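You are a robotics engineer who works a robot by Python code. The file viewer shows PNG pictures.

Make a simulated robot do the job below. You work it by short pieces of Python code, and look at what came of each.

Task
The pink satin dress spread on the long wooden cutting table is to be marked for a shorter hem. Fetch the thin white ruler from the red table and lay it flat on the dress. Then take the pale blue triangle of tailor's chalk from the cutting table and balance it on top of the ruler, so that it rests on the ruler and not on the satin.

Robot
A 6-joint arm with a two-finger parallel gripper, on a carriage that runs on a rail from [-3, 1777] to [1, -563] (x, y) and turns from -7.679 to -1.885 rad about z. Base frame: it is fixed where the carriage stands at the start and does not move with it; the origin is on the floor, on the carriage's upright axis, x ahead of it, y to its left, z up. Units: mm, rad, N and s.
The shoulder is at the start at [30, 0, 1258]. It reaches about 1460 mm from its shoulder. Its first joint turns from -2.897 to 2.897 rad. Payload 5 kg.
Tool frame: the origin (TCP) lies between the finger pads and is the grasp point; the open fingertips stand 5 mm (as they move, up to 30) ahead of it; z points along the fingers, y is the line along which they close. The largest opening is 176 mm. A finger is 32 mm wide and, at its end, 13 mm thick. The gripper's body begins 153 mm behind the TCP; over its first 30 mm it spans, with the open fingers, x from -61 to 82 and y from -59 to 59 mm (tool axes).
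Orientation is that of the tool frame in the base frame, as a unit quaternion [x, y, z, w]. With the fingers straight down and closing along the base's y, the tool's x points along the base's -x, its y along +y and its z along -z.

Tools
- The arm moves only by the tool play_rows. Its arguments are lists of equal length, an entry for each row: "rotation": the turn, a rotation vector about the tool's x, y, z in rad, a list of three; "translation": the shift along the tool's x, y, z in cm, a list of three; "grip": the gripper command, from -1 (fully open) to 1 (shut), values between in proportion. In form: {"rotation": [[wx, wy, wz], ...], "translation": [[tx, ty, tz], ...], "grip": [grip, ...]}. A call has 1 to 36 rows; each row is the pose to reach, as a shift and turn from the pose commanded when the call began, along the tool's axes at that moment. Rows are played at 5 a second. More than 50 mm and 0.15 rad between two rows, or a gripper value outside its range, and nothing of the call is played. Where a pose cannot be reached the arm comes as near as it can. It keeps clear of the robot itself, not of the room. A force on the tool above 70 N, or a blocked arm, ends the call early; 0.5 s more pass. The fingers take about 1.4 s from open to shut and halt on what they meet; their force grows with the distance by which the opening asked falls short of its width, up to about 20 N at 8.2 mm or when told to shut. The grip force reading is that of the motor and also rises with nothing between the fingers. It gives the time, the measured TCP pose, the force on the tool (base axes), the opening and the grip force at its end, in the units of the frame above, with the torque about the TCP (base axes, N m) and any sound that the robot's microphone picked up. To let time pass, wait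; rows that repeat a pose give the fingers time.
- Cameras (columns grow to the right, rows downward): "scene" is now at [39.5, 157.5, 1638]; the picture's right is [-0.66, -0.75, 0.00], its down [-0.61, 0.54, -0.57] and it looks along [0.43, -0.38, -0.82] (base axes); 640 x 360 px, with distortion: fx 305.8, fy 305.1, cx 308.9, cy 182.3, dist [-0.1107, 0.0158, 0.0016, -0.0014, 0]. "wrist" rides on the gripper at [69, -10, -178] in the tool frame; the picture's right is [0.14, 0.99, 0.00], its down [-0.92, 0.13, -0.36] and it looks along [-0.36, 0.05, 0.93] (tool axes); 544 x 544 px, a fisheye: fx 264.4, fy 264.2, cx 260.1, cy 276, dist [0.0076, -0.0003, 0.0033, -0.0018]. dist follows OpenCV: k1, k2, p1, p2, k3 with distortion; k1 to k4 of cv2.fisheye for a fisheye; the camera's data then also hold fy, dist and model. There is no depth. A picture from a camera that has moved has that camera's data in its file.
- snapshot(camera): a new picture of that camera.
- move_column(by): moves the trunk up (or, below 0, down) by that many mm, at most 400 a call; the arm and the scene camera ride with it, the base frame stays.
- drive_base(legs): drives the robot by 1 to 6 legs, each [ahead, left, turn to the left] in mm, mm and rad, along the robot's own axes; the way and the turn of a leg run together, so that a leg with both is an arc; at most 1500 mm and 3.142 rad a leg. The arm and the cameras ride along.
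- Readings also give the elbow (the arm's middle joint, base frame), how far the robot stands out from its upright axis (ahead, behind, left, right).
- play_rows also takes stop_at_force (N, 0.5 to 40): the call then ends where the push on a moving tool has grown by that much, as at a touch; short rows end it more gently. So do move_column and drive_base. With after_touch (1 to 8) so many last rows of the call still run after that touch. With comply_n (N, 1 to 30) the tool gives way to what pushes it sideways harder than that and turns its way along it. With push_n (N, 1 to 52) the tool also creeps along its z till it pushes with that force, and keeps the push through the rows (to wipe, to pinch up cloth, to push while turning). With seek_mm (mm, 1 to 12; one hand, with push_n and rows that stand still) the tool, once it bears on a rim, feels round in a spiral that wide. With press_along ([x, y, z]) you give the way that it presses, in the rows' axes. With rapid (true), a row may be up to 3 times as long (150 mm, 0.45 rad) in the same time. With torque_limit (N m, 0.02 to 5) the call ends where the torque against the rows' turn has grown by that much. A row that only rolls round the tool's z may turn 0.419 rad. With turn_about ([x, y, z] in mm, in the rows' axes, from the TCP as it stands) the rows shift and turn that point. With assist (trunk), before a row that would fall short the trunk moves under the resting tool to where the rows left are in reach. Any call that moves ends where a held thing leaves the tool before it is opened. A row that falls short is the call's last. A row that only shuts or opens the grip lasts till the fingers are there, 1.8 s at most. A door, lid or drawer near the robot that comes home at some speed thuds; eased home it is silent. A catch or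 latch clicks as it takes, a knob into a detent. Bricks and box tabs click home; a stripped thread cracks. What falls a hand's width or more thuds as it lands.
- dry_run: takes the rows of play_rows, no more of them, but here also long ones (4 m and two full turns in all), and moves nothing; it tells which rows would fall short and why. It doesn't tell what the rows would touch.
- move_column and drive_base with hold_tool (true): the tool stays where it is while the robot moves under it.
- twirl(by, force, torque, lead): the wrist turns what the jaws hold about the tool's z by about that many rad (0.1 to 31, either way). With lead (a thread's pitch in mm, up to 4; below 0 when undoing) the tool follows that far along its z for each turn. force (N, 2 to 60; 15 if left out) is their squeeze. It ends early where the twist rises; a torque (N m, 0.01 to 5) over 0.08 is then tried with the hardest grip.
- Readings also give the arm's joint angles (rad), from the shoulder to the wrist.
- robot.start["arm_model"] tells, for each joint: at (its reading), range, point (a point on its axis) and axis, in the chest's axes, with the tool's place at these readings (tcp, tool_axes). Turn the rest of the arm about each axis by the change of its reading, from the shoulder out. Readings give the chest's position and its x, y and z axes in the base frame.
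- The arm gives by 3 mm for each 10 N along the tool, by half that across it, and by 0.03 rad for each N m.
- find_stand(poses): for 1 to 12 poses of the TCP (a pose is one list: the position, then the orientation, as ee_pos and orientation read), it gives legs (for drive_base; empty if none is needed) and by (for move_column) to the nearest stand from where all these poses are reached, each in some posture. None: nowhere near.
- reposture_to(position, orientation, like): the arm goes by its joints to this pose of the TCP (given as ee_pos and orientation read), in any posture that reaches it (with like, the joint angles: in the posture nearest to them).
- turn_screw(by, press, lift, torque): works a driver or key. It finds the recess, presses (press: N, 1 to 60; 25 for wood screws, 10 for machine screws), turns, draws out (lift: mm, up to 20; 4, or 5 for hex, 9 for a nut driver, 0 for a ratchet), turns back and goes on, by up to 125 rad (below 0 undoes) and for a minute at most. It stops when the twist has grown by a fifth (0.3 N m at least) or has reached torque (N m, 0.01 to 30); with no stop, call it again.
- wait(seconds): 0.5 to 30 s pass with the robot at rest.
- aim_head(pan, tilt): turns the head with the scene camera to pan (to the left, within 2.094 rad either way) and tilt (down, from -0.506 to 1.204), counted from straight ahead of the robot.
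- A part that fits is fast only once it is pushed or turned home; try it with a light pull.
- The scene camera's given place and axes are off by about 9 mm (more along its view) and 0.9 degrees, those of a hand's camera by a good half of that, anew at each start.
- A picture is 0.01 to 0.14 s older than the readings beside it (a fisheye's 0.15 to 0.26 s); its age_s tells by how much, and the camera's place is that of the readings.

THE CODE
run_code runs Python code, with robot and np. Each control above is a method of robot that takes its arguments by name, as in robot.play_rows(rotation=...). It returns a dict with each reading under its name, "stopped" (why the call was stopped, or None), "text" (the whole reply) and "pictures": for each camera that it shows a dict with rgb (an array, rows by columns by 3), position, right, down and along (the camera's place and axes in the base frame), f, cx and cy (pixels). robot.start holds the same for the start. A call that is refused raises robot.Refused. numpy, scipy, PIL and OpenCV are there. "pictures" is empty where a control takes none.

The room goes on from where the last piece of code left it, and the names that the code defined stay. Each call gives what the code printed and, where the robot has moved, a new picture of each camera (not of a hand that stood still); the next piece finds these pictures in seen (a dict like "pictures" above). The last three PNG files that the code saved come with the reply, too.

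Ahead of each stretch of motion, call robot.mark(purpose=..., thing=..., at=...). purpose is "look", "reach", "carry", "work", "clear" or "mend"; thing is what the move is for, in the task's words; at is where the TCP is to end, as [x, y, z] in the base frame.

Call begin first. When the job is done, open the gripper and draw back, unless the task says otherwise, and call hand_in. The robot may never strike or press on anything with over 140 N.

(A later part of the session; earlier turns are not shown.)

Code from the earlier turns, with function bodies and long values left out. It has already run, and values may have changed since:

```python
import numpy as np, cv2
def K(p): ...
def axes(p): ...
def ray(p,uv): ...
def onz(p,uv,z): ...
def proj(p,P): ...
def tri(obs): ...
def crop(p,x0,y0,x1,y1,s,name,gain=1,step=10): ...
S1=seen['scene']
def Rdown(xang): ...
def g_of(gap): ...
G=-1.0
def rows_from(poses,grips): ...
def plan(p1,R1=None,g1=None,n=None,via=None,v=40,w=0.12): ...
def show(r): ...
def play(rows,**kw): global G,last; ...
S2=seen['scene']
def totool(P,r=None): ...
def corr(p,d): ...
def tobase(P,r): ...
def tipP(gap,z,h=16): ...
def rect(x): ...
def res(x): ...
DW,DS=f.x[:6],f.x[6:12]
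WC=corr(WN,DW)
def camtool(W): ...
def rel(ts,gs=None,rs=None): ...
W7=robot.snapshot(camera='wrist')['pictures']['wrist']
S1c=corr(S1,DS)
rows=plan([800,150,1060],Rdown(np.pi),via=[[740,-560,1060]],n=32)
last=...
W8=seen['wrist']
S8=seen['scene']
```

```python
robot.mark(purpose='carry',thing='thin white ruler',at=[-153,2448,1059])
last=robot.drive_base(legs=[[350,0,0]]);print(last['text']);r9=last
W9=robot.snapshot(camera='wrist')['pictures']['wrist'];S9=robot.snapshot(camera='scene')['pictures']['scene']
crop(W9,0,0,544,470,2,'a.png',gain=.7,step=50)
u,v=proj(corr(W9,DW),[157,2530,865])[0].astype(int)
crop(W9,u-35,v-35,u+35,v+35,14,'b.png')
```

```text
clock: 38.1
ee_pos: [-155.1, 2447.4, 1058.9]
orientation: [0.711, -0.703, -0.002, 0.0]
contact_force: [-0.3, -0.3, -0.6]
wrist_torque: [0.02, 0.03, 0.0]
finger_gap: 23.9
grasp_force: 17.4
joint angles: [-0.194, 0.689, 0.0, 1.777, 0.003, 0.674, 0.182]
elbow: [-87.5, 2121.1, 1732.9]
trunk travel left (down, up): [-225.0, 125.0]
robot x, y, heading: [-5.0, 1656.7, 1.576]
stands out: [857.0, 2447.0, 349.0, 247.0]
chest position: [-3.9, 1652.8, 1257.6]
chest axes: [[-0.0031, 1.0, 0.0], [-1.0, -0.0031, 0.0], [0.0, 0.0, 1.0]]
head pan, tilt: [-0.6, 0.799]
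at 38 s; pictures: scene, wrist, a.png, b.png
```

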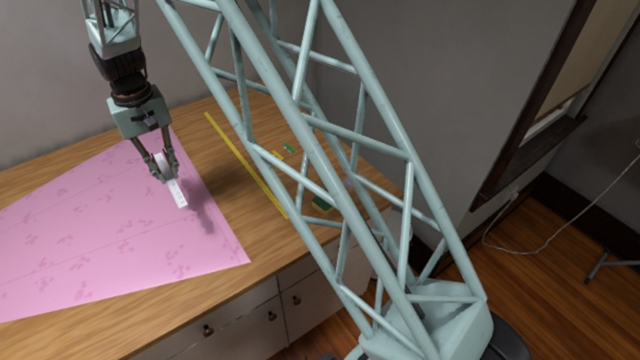

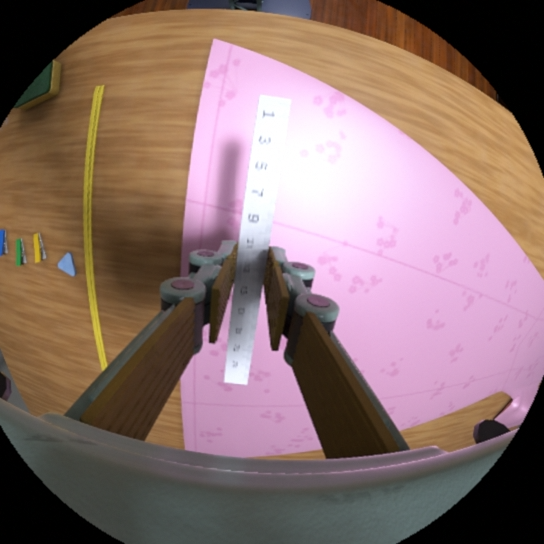

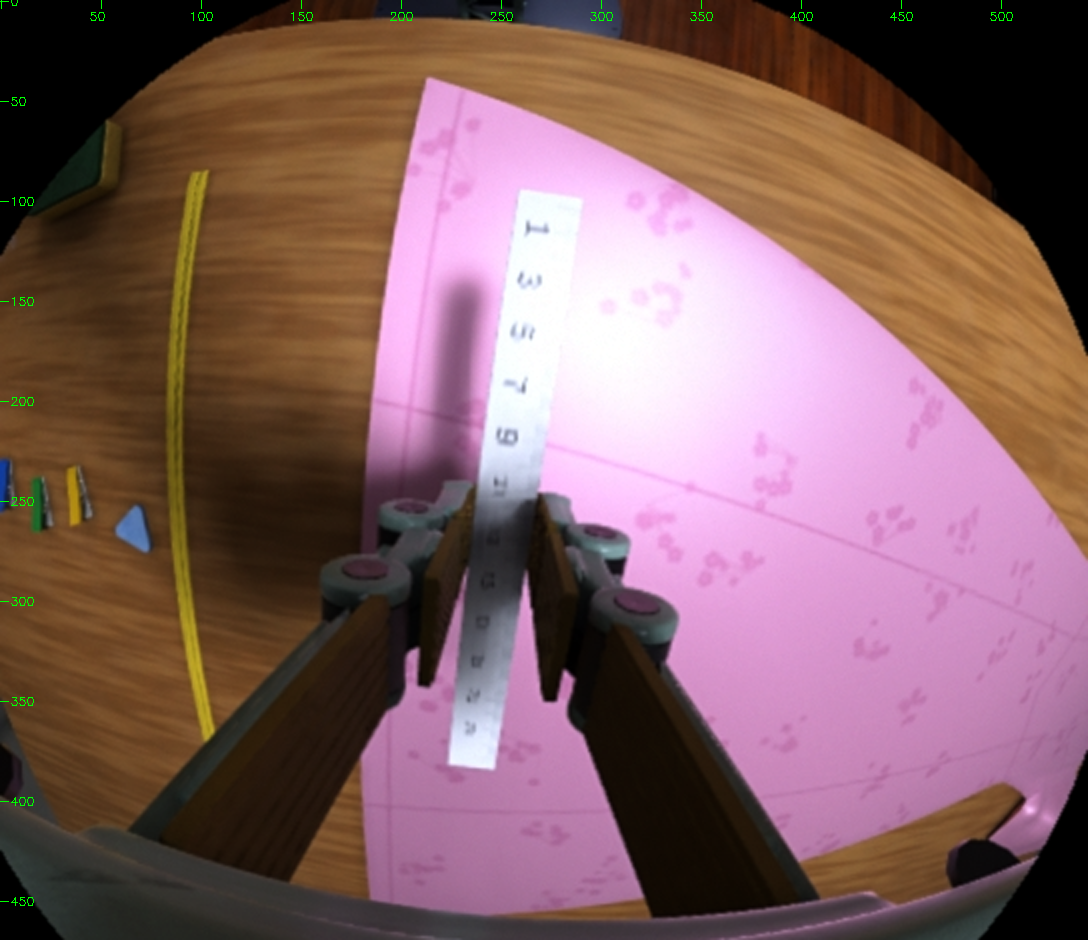

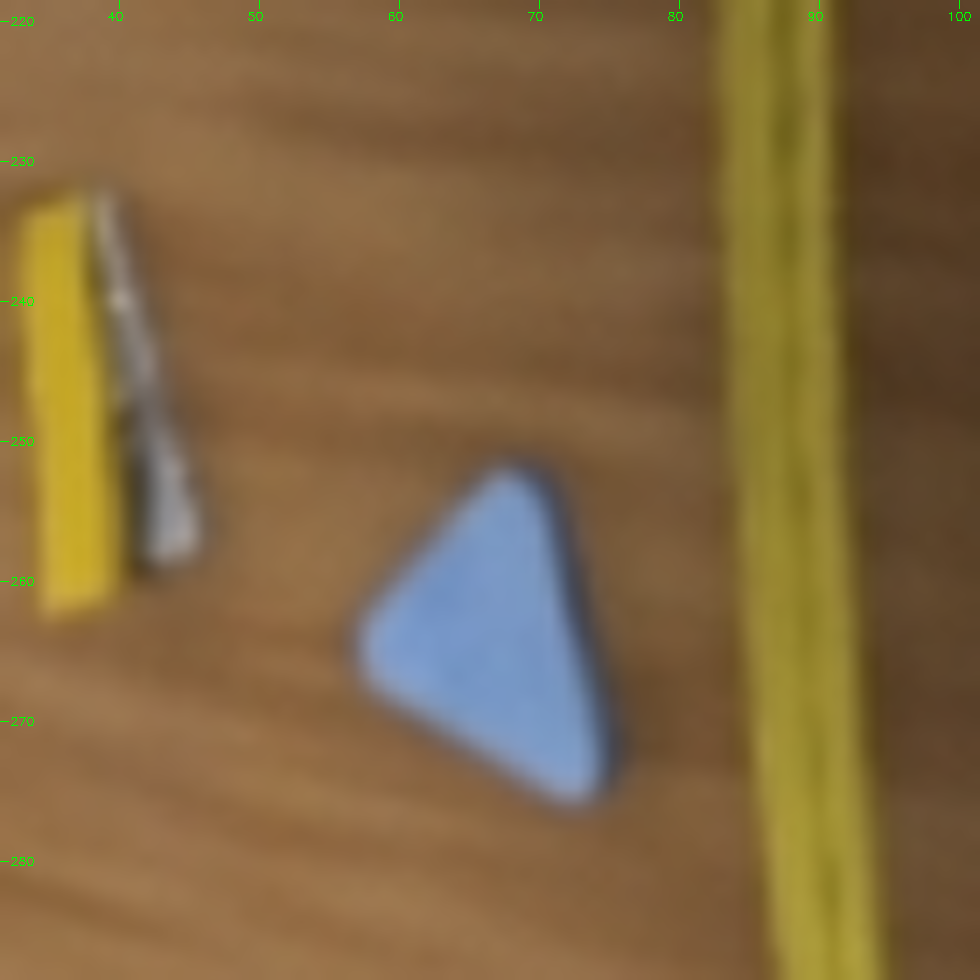

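```python
t1=tri([(corr(W8,DW),(92.6,292.6)),(corr(W9,DW),(99.8,85))]);t2=tri([(corr(W8,DW),(182.7,265.8)),(corr(W9,DW),(213.5,38.3))]);print(t1,t2)
zt=(t1[0][2]+t2[0][2])/2
print(onz(corr(W9,DW),[(213.5,38.3),(185,199),(180.5,400)],zt))
print(onz(corr(W9,DW),[(68.5,251.5),(57,265),(74,275.8)],zt+6))
assert 852<zt<870
RP=Rdown(-np.pi/2)
robot.mark(purpose='carry',thing='thin white ruler',at=[-155,2465,float(zt+30)])
play(plan([-155,2465,max(zt,862)+42],RP,n=9));r10=last
W10=robot.snapshot(camera='wrist')['pictures']['wrist']
play(rel([[0,0,z] for z in (3,6,8,9.5,11,12,13,14,15,16,17,18,19,20,21,22)]),stop_at_force=2.5);
```

```text
(array([ 115.042, 2247.11 ,  859.069]), [0.20605144216889978, 0.20666897731015865]) (array([ -55.809, 2173.149,  858.237]), [0.4087593098021379, 0.4095391502837248])
[[ -56.338 2173.462  858.653]
 [ -53.943 2421.852  858.653]
 [ -55.376 2822.996  858.653]]
[[ 155.293 2524.441  864.653]
 [ 187.657 2553.545  864.653]
 [ 147.494 2568.562  864.653]]
{'stopped': None, 'clock': 40.3, 'ee_pos': [-155.0, 2465.0, 904.2], 'orientation': [0.709, -0.706, -0.003, 0.0], 'contact_force': [-0.5, 0.8, 0.6], 'wrist_torque': [0.04, -0.02, -0.02], 'finger_gap': 23.9, 'grasp_force': 17.0, 'joint angles': [-0.188, 0.89, 0.0, 1.763, 0.005, 0.482, 0.183]}
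  > joints allow a turn about the tool's z of: [2.793, -3.142]
{'stopped': "stopped in row 9: the force on the tool changed by as much as was asked; the commanded pose now lies on the row's line, as far along as the tool got", 'clock': 42.6, 'ee_pos': [-155.0, 2465.1, 891.5], 'orientation': [0.709, -0.706, 0.001, -0.003], 'contact_force': [-1.1, -1.0, 0.5], 'wrist_torque': [0.04, -0.01, 0.0], 'finger_gap': 23.9, 'grasp_force': 17.2, 'joint angles': [-0.19, 0.908, 0.0, 1.759, -0.007, 0.475, 0.197]}
  > joints allow a turn about the tool's z of: [2.793, -3.142]
  > stopped in row 9: the force on the tool changed by as much as was asked; the commanded pose now lies on the row's line, as far along as the tool got
at 43 s; pictures: scene, wrist
```

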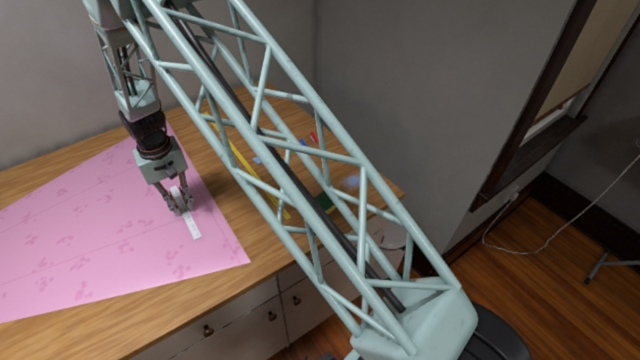

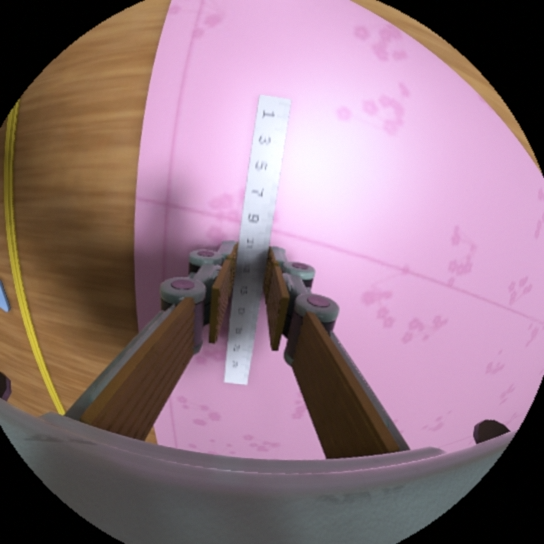

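```python
r11=last;W11=seen['wrist']
robot.mark(purpose='clear',thing='thin white ruler',at=[-155,2465,891.5])
play(rel([[0,0,0]],gs=[g_of(47)]))
assert last['finger_gap']>40
robot.mark(purpose='reach',thing="pale blue triangle of tailor's chalk",at=[169.5,2550,925])
play(plan([169.5,2550,925],Rdown(np.radians(-80)),via=[[-155,2465,990],[-120,2475,1000],[169.5,2550,1010]],n=18));r12=last
W12=robot.snapshot(camera='wrist')['pictures']['wrist']
crop(W12,190,200,320,310,9,'a.png',gain=1.2)
```

```text
{'stopped': None, 'clock': 43.3, 'ee_pos': [-155.7, 2465.4, 893.2], 'orientation': [0.709, -0.706, 0.0, -0.003], 'contact_force': [-0.1, 0.2, 0.9], 'wrist_torque': [0.04, -0.01, 0.01], 'finger_gap': 46.6, 'grasp_force': 0.1, 'joint angles': [-0.192, 0.906, 0.0, 1.761, -0.009, 0.473, 0.199]}
  > mean force: [0.12, -0.16, 1.21]
  > joints allow a turn about the tool's z of: [2.793, -3.142]
{'stopped': None, 'clock': 47.3, 'ee_pos': [170.7, 2548.0, 922.2], 'orientation': [0.764, -0.645, -0.002, 0.004], 'contact_force': [-0.4, 0.5, -0.4], 'wrist_torque': [0.03, 0.01, -0.02], 'finger_gap': 47.2, 'grasp_force': 0.1, 'joint angles': [0.204, 0.955, 0.0, 1.518, 0.012, 0.674, -0.379]}
  > joints allow a turn about the tool's z of: [3.316, -2.618]
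at 47 s; pictures: scene, wrist, a.png
```

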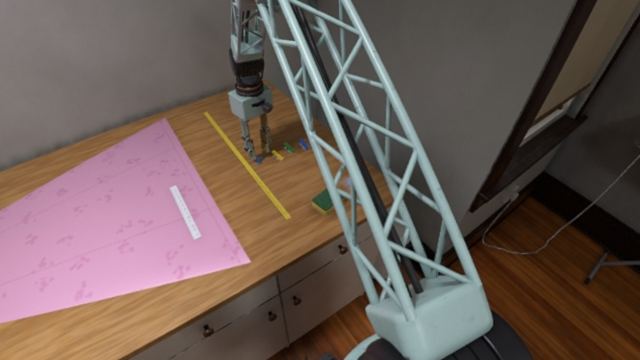

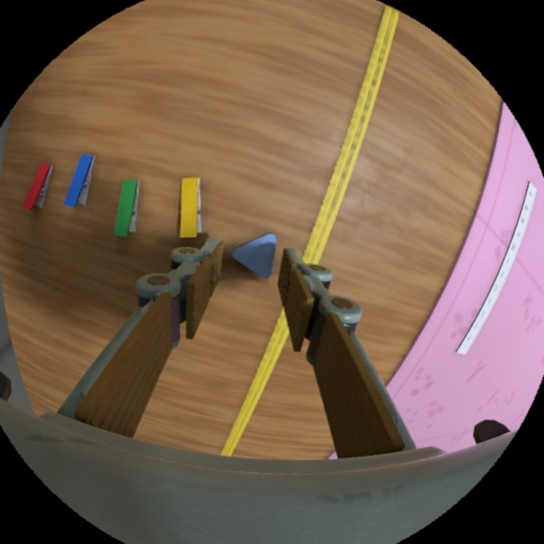

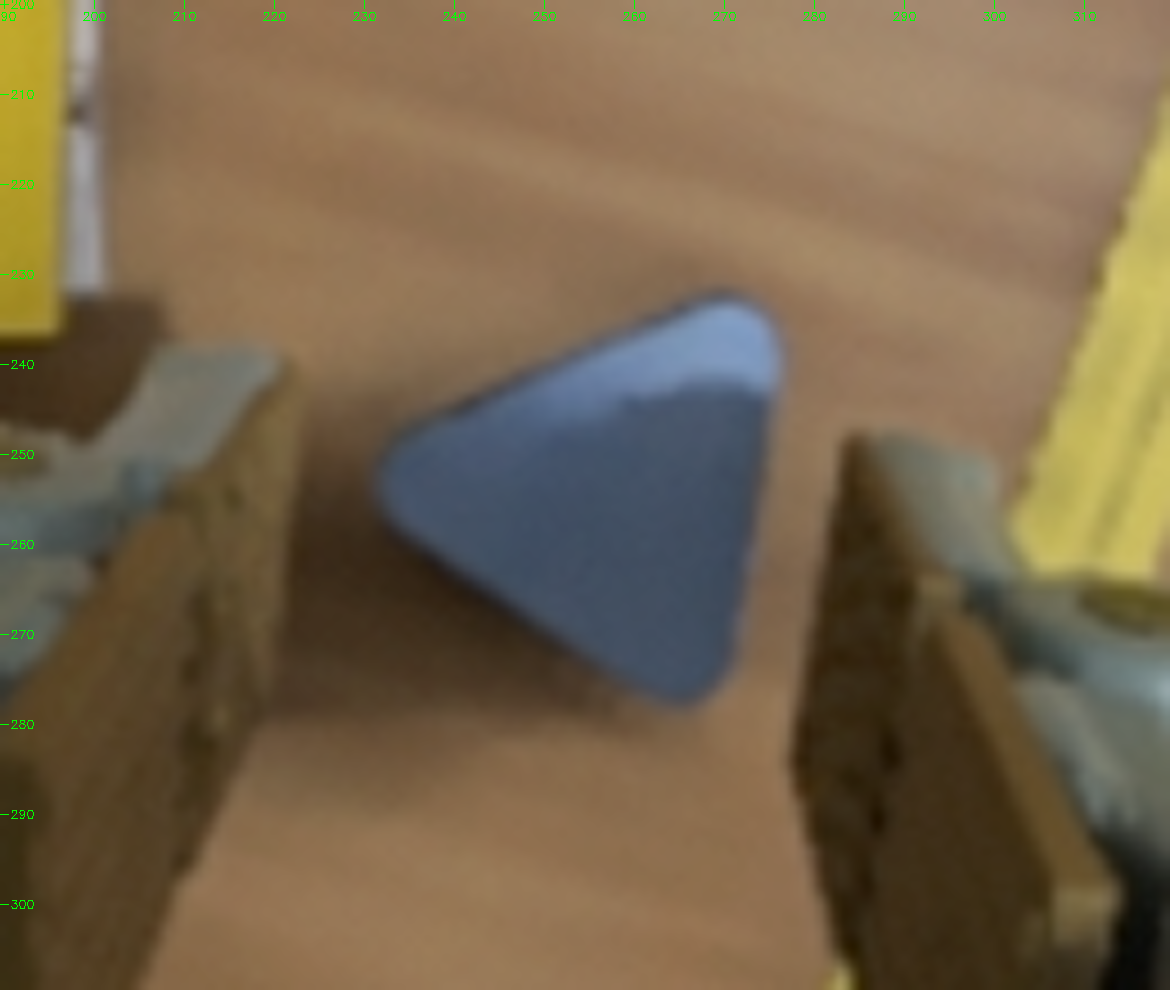

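```python
def trifit(W,edges,z):
    Ls=[onz(W,e,z)[:,:2] for e in edges];V=[]
    for i in range(3):
        a,b=Ls[i];c,d=Ls[(i+1)%3];t=np.linalg.solve(np.c_[b-a,c-d],c-a);V.append(a+(b-a)*t[0])
    V=np.array(V);e=Ls[0][0]-Ls[0][1]
    return V,V.mean(0),np.arctan2(e[1],e[0])
e12=[[(276,243),(271.7,270)],[(260,276.7),(236,259.5)],[(236,247.6),(265,233.6)]]
print(trifit(WC,e12,56),onz(WC,[(231,253),(274,256)],56))
print(tri([(corr(W9,DW),(66.5,264.2)),(corr(W12,DW),proj(WC,np.r_[trifit(WC,e12,56)[1],56])[0])]))
print('clip,tape',onz(WC,[(196,236),(200,232),(302,258)],56))
crop(W12,440,170,544,370,5,'a.png',gain=.7)
S12=seen['scene'];crop(S12,155,175,220,250,12,'b.png',gain=.7)
```

```text
(array([[-26.304,  20.345],
       [ -1.791, -22.975],
       [ 27.464,  19.948]]), array([-0.211,  5.773]), np.float64(-0.007383628712842382)) [[ -1.729 -18.56   56.   ]
 [  0.83   20.2    56.   ]]
(array([ 163.611, 2548.692,  863.949]), [0.3857951156718468, 0.38803799144315027])
clip,tape [[  9.965 -51.749  56.   ]
 [ 14.05  -48.383  56.   ]
 [  2.666  45.86   56.   ]]
at 47 s; pictures: a.png, b.png
```

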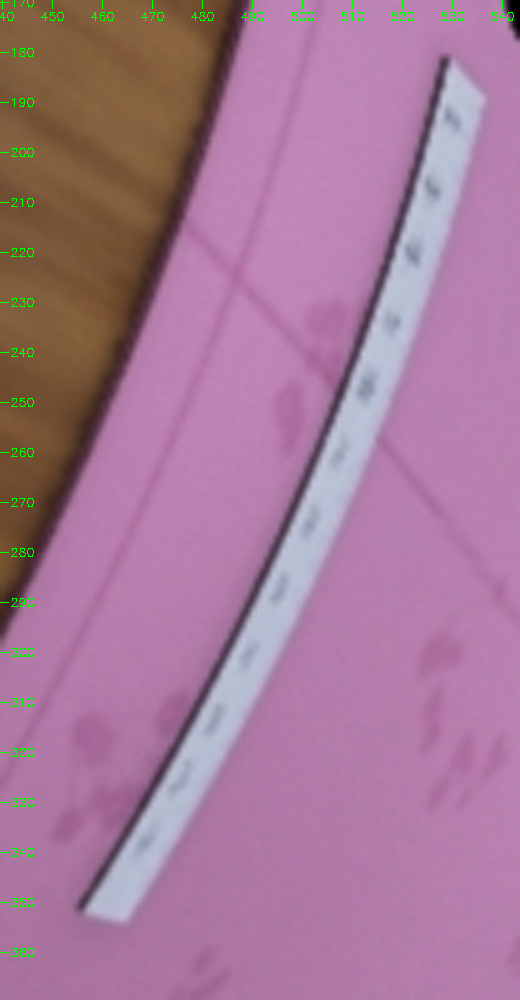

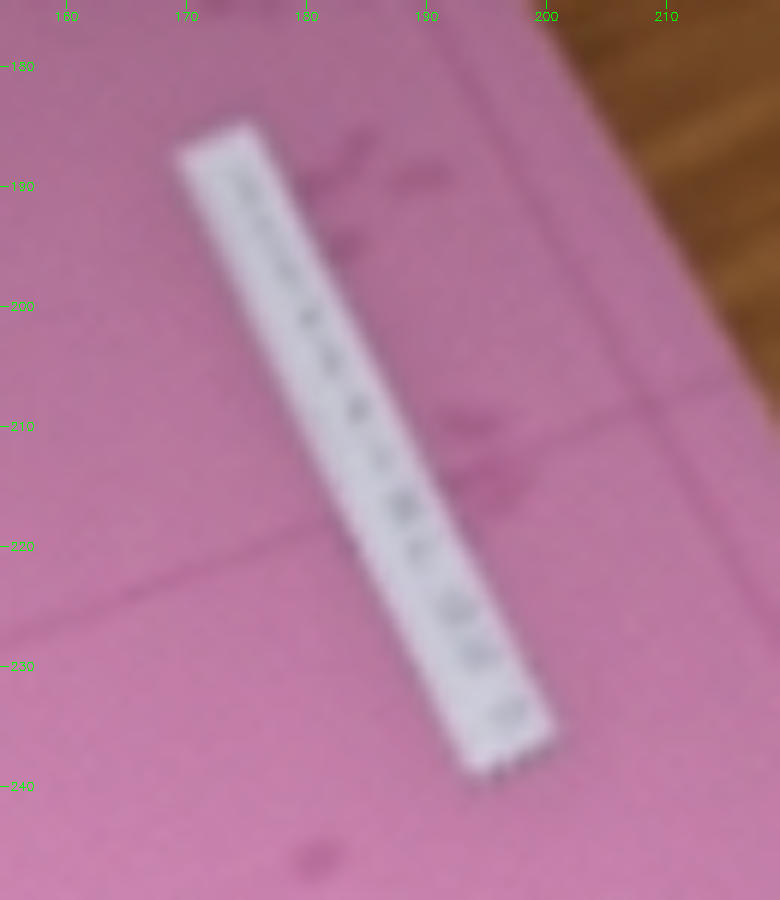

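```python
robot.mark(purpose='reach',thing="pale blue triangle of tailor's chalk",at=[170,2548.5,889])
zs=[5,10,15,20,25,28,30,31.5,33,34,35,36,37,38]
g0=G
play(rel([[-.8*min(1,z/20),.8*min(1,z/20),z] for z in zs],gs=[g_of(52)]*len(zs),rs=[[0,0,-.007*min(1,z/20)] for z in zs]),stop_at_force=2.5);r13=last
W13=robot.snapshot(camera='wrist')['pictures']['wrist']
crop(W13,190,200,320,310,9,'a.png',gain=1.4)
```

```text
{'stopped': "stopped in row 10: the force on the tool changed by as much as was asked; the commanded pose now lies on the row's line, as far along as the tool got", 'clock': 49.8, 'ee_pos': [168.8, 2548.4, 890.0], 'orientation': [0.767, -0.642, -0.002, 0.004], 'contact_force': [0.1, 0.2, 0.6], 'wrist_torque': [-0.01, -0.03, -0.02], 'finger_gap': 52.3, 'grasp_force': 0.1, 'joint angles': [0.202, 0.993, 0.0, 1.515, 0.01, 0.641, -0.386]}
  > joints allow a turn about the tool's z of: [3.316, -2.618]
  > stopped in row 10: the force on the tool changed by as much as was asked; the commanded pose now lies on the row's line, as far along as the tool got
at 50 s; pictures: scene, wrist, a.png
```

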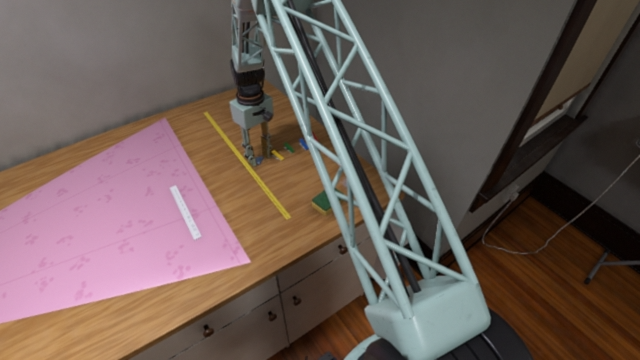

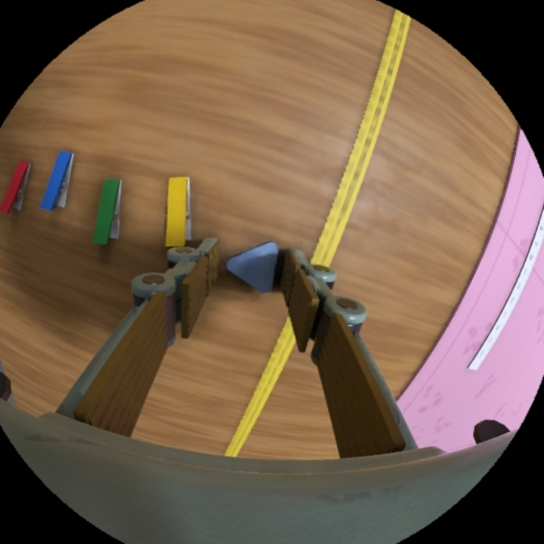

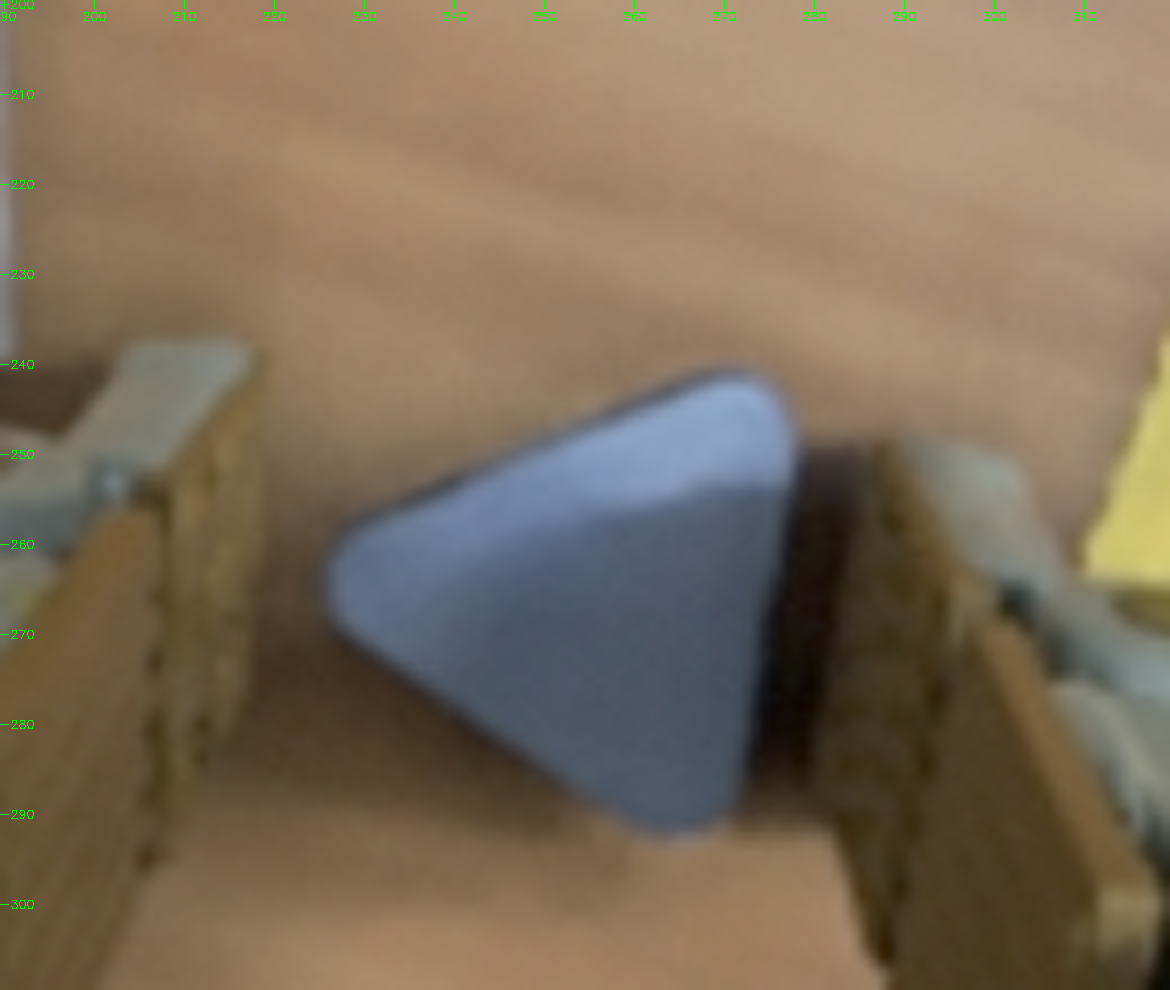

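```python
robot.mark(purpose='reach',thing="pale blue triangle of tailor's chalk",at=[168.8,2548.4,891])
play(rel([[0,0,-1.0]]*4,gs=[g_of(46),g_of(33),g_of(33),g_of(33)]));r14=last
W14=robot.snapshot(camera='wrist')['pictures']['wrist']
crop(W14,190,200,320,310,9,'a.png',gain=1.4)
```

```text
{'stopped': None, 'clock': 51.1, 'ee_pos': [169.4, 2549.4, 891.4], 'orientation': [0.767, -0.642, -0.002, 0.004], 'contact_force': [1.1, 0.6, -0.2], 'wrist_torque': [-0.01, -0.05, 0.0], 'finger_gap': 38.7, 'grasp_force': 11.4, 'joint angles': [0.202, 0.991, 0.0, 1.517, 0.01, 0.642, -0.386]}
  > mean force: [0.04, 0.27, 0.03]
  > joints allow a turn about the tool's z of: [3.316, -2.618]
at 51 s; pictures: scene, wrist, a.png
```

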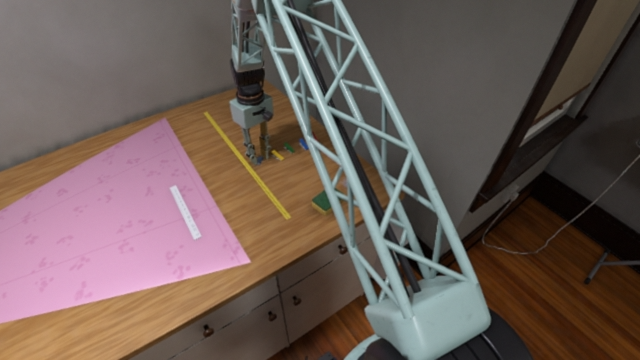

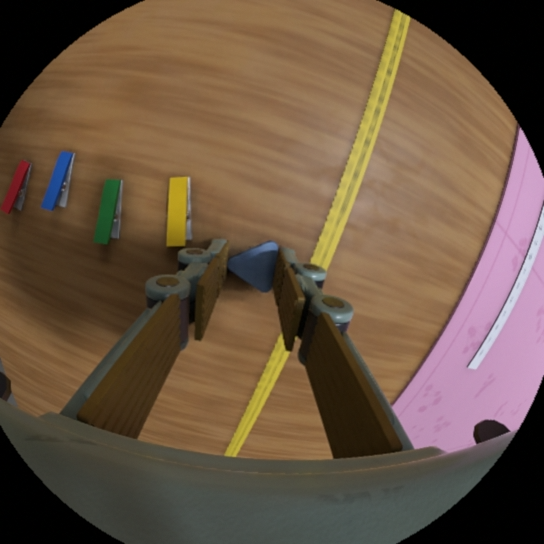

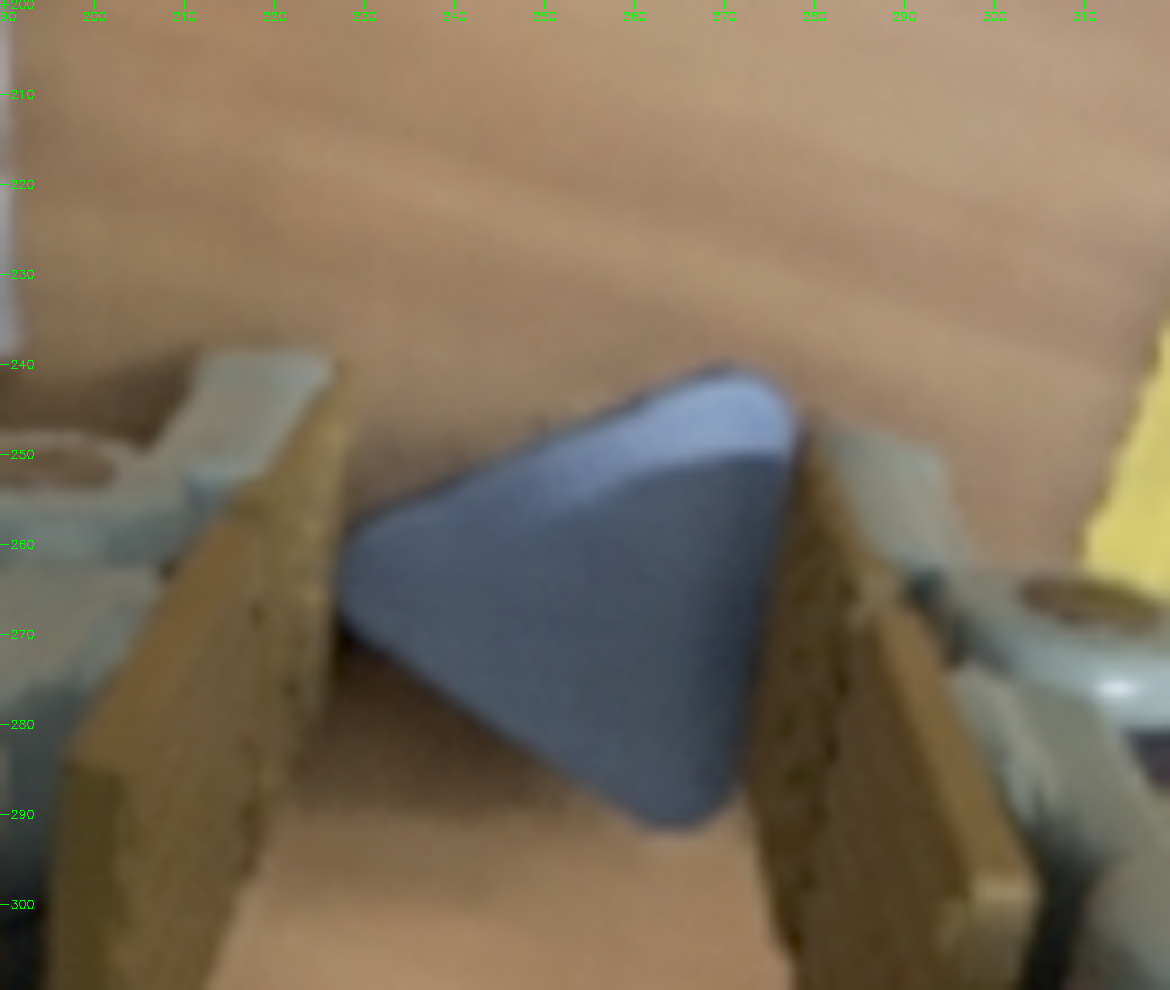

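```python
e14=[[(277.8,250),(272.2,285)],[(259,290),(231,271)],[(231,257.7),(266,242.3)]]
V,cc,_=trifit(WC,e14,26);print(V,cc)
tp=np.array([-155,2465,908.])-RP.apply([cc[0],cc[1],0]);print(tp)
robot.mark(purpose='carry',thing="pale blue triangle of tailor's chalk",at=[float(tp[0]),float(tp[1]),895.5])
play(plan(tp,RP,via=[[169.4,2549.4,985],[130,2540,990],[tp[0],tp[1],1000]],n=18));r15=last
W15=robot.snapshot(camera='wrist')['pictures']['wrist'];S15=robot.snapshot(camera='scene')['pictures']['scene']
crop(W15,190,200,320,320,9,'a.png',gain=1.1)
crop(W15,160,60,360,400,3,'b.png',step=20,gain=.7)
crop(S15,155,175,220,250,12,'c.png',gain=.7)
```

```text
[[-26.531  19.657]
 [ -2.21  -25.09 ]
 [ 25.766  19.065]] [-0.992  4.544]
[-150.456 2464.008  908.   ]
{'stopped': None, 'clock': 55.2, 'ee_pos': [-151.1, 2462.5, 907.4], 'orientation': [0.708, -0.706, 0.001, -0.002], 'contact_force': [-0.2, 0.2, -0.6], 'wrist_torque': [-0.04, -0.03, 0.01], 'finger_gap': 38.7, 'grasp_force': 11.3, 'joint angles': [-0.187, 0.885, 0.0, 1.766, -0.009, 0.489, 0.194]}
  > joints allow a turn about the tool's z of: [2.793, -3.142]
at 55 s; pictures: scene, wrist, a.png, b.png, c.png
```

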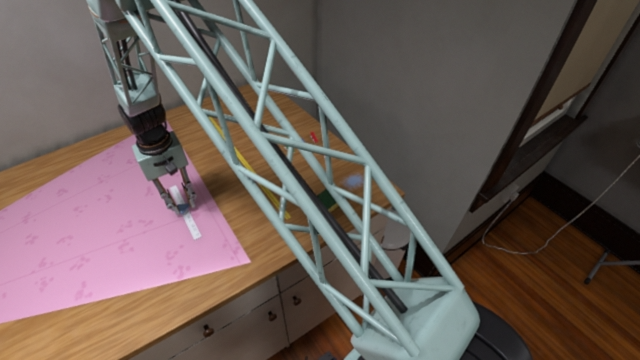

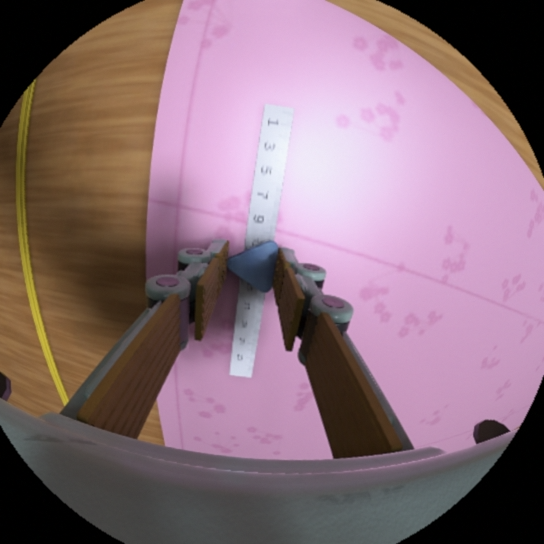

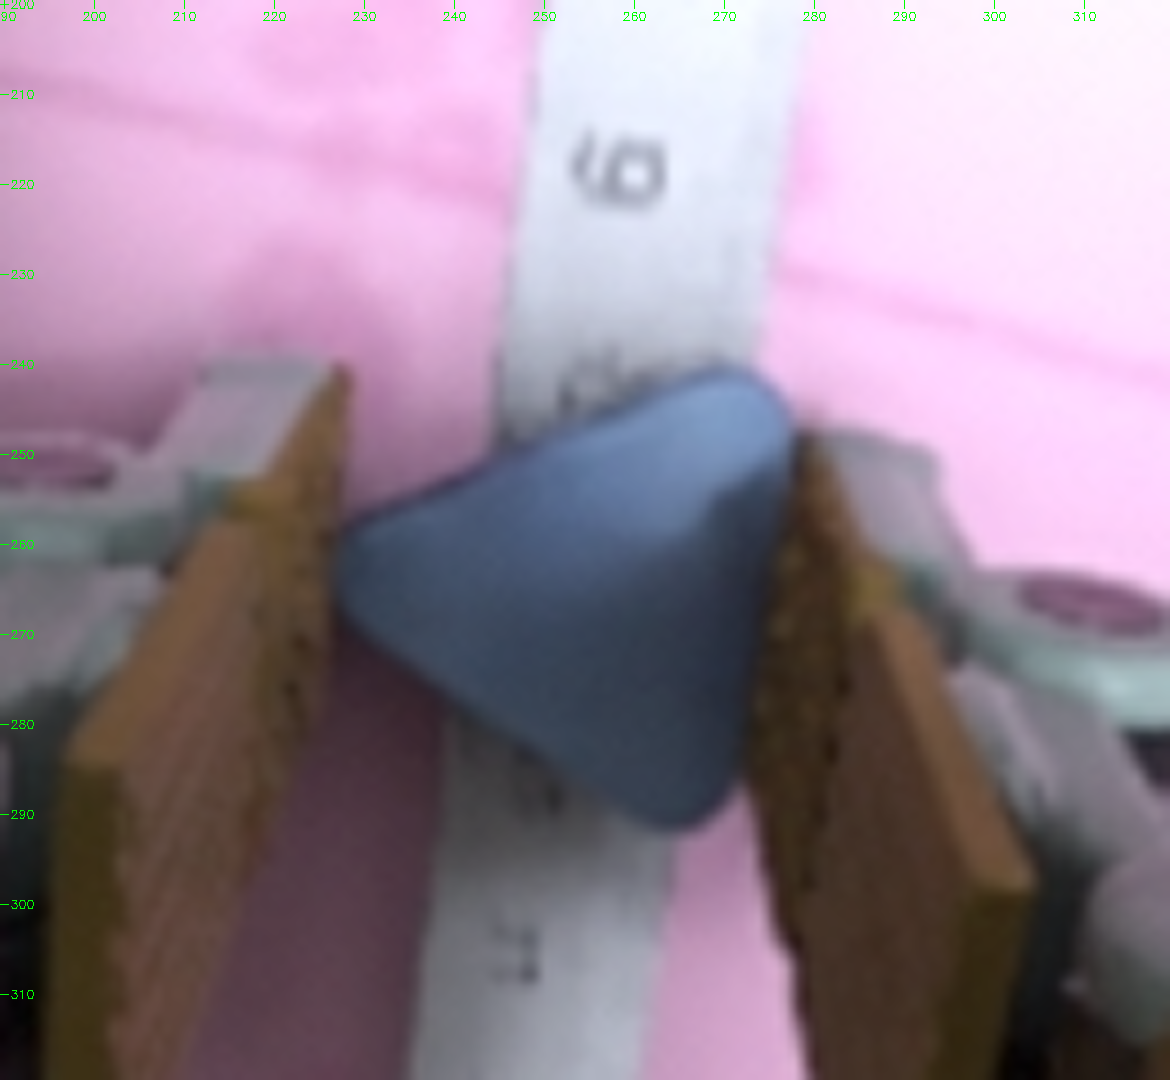

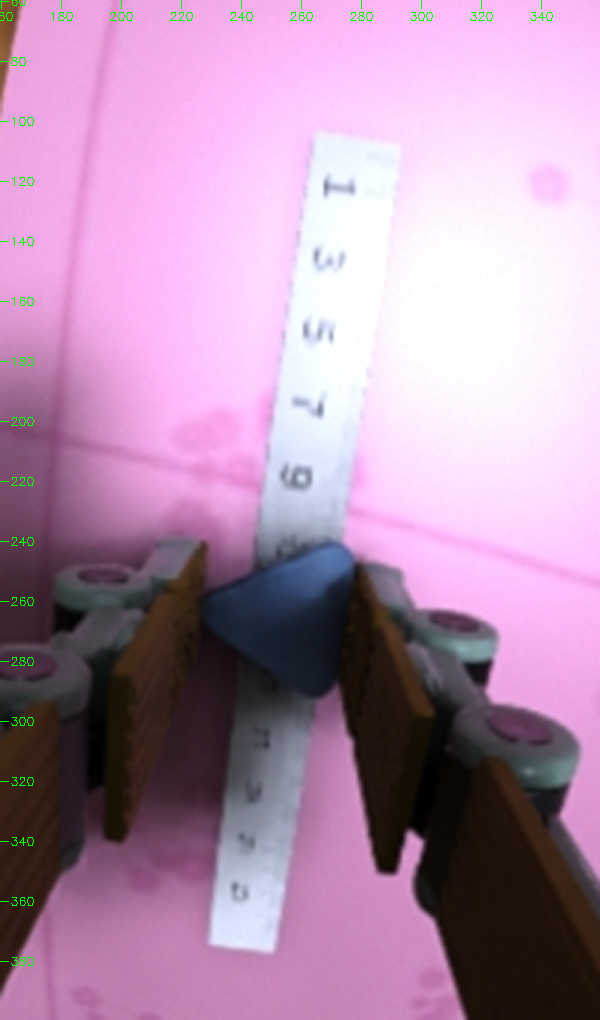

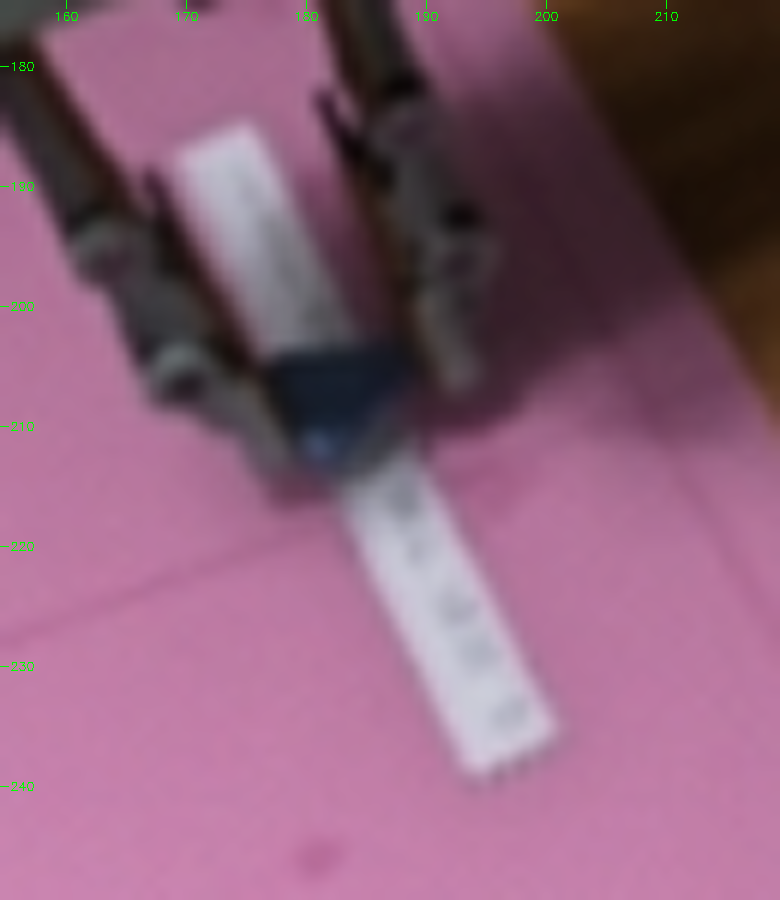

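```python
P=onz(WC,[(246,230),(275,233),(237,297),(263.7,300)],43);print(P)
dy=P[:,1].mean()-cc[1];print(dy)
assert abs(dy)<4
zs=[3,6,8,9.5,10.5,11.3,12,12.7,13.4,14.1,14.8,15.5,16.5]
play(rel([[0,dy*min(1,z/8),z] for z in zs]),stop_at_force=2.0);r16=last
W16=robot.snapshot(camera='wrist')['pictures']['wrist'];S16=robot.snapshot(camera='scene')['pictures']['scene']
crop(W16,190,200,320,320,9,'a.png',gain=1.1)
crop(S16,155,175,220,250,12,'c.png',gain=.8)
```

```text
[[ 23.569  -7.617  43.   ]
 [ 24.428  16.507  43.   ]
 [-38.164  -8.064  43.   ]
 [-37.77   16.265  43.   ]]
-0.2713162762495287
{'stopped': "stopped in row 7: the force on the tool changed by as much as was asked; the commanded pose now lies on the row's line, as far along as the tool got", 'clock': 57.0, 'ee_pos': [-150.6, 2461.5, 897.2], 'orientation': [0.708, -0.706, 0.001, -0.002], 'contact_force': [0.7, -0.1, 0.7], 'wrist_torque': [0.0, 0.04, 0.02], 'finger_gap': 38.7, 'grasp_force': 11.2, 'joint angles': [-0.185, 0.897, 0.0, 1.766, -0.007, 0.476, 0.192]}
  > joints allow a turn about the tool's z of: [2.793, -3.142]
  > stopped in row 7: the force on the tool changed by as much as was asked; the commanded pose now lies on the row's line, as far along as the tool got
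at 57 s; pictures: scene, wrist, a.png, c.png
```

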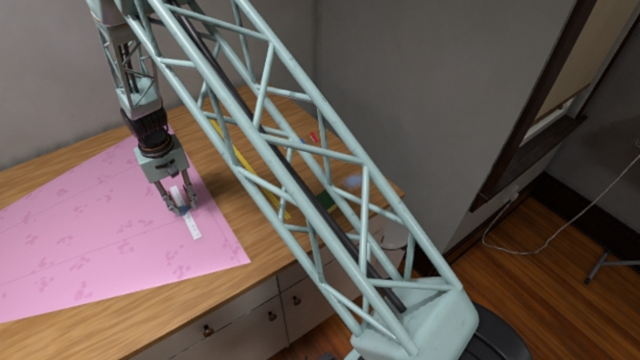

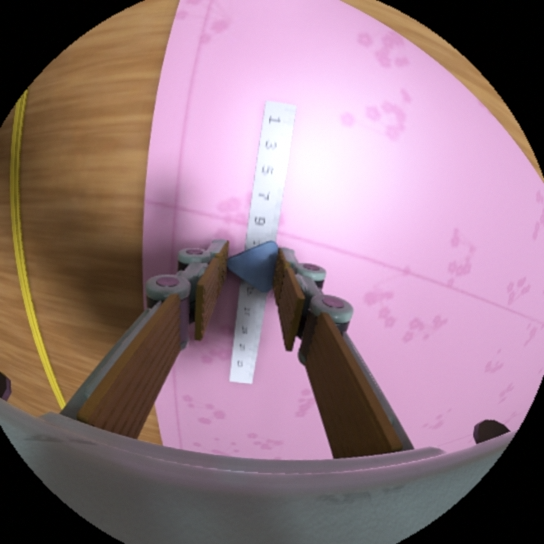

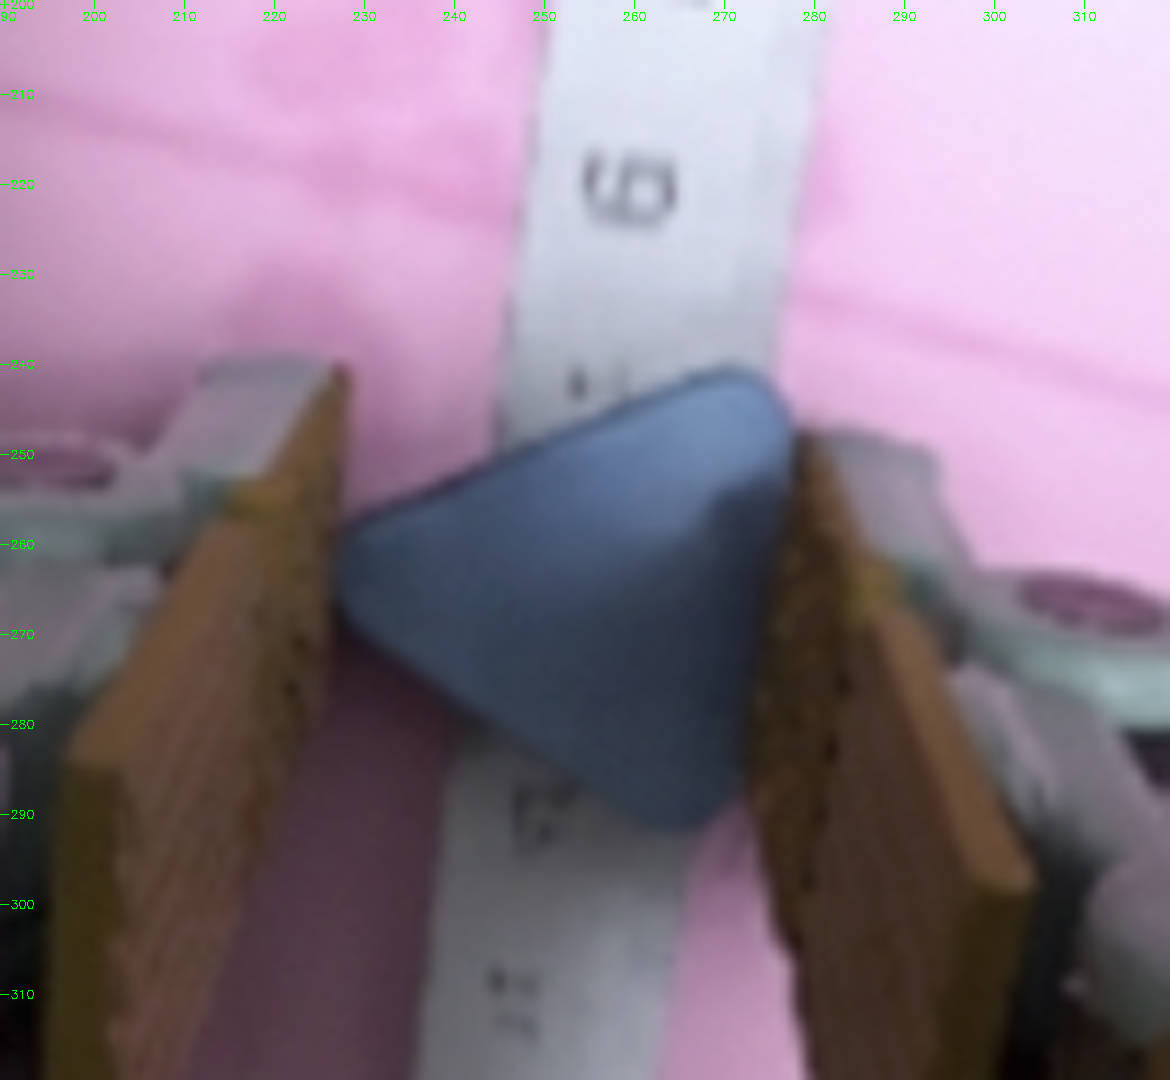

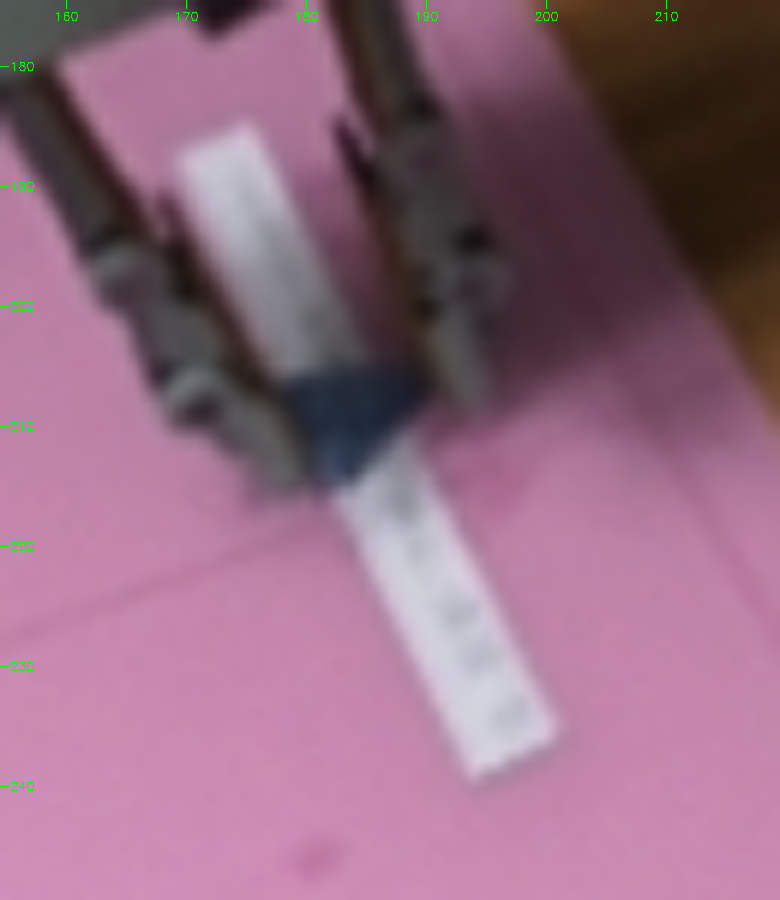

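```python
robot.mark(purpose='clear',thing="pale blue triangle of tailor's chalk",at=[-150.6,2461.5,1060])
play(rel([[0,0,0]],gs=[g_of(58)]))
W17=robot.snapshot(camera='wrist')['pictures']['wrist']
assert last['finger_gap']>50
rows=plan([-150.6,2461.5,1060],g1=-1,n=9)
play(rows);r18=last
W18=robot.snapshot(camera='wrist')['pictures']['wrist'];S18=robot.snapshot(camera='scene')['pictures']['scene']
crop(W17,190,200,320,320,9,'a.png',gain=1.0)
crop(W18,225,180,300,255,14,'b.png',gain=.8)
crop(S18,155,175,220,250,12,'c.png',gain=.8)
```

```text
{'stopped': None, 'clock': 57.8, 'ee_pos': [-150.7, 2461.6, 897.0], 'orientation': [0.708, -0.706, 0.001, -0.002], 'contact_force': [0.6, -0.6, 0.5], 'wrist_torque': [-0.03, -0.01, 0.0], 'finger_gap': 58.2, 'grasp_force': 0.2, 'joint angles': [-0.185, 0.899, 0.0, 1.768, -0.007, 0.476, 0.192]}
  > mean force: [0.05, 0.2, 0.32]
  > joints allow a turn about the tool's z of: [2.793, -3.142]
{'stopped': None, 'clock': 59.9, 'ee_pos': [-149.3, 2460.6, 1061.2], 'orientation': [0.708, -0.706, 0.0, -0.003], 'contact_force': [0.2, 0.5, 0.5], 'wrist_torque': [-0.03, -0.02, -0.01], 'finger_gap': 175.7, 'grasp_force': 0.1, 'joint angles': [-0.185, 0.702, 0.0, 1.742, -0.007, 0.695, 0.19]}
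  > joints allow a turn about the tool's z of: [2.793, -3.142]
at 60 s; pictures: scene, wrist, a.png, b.png, c.png
```

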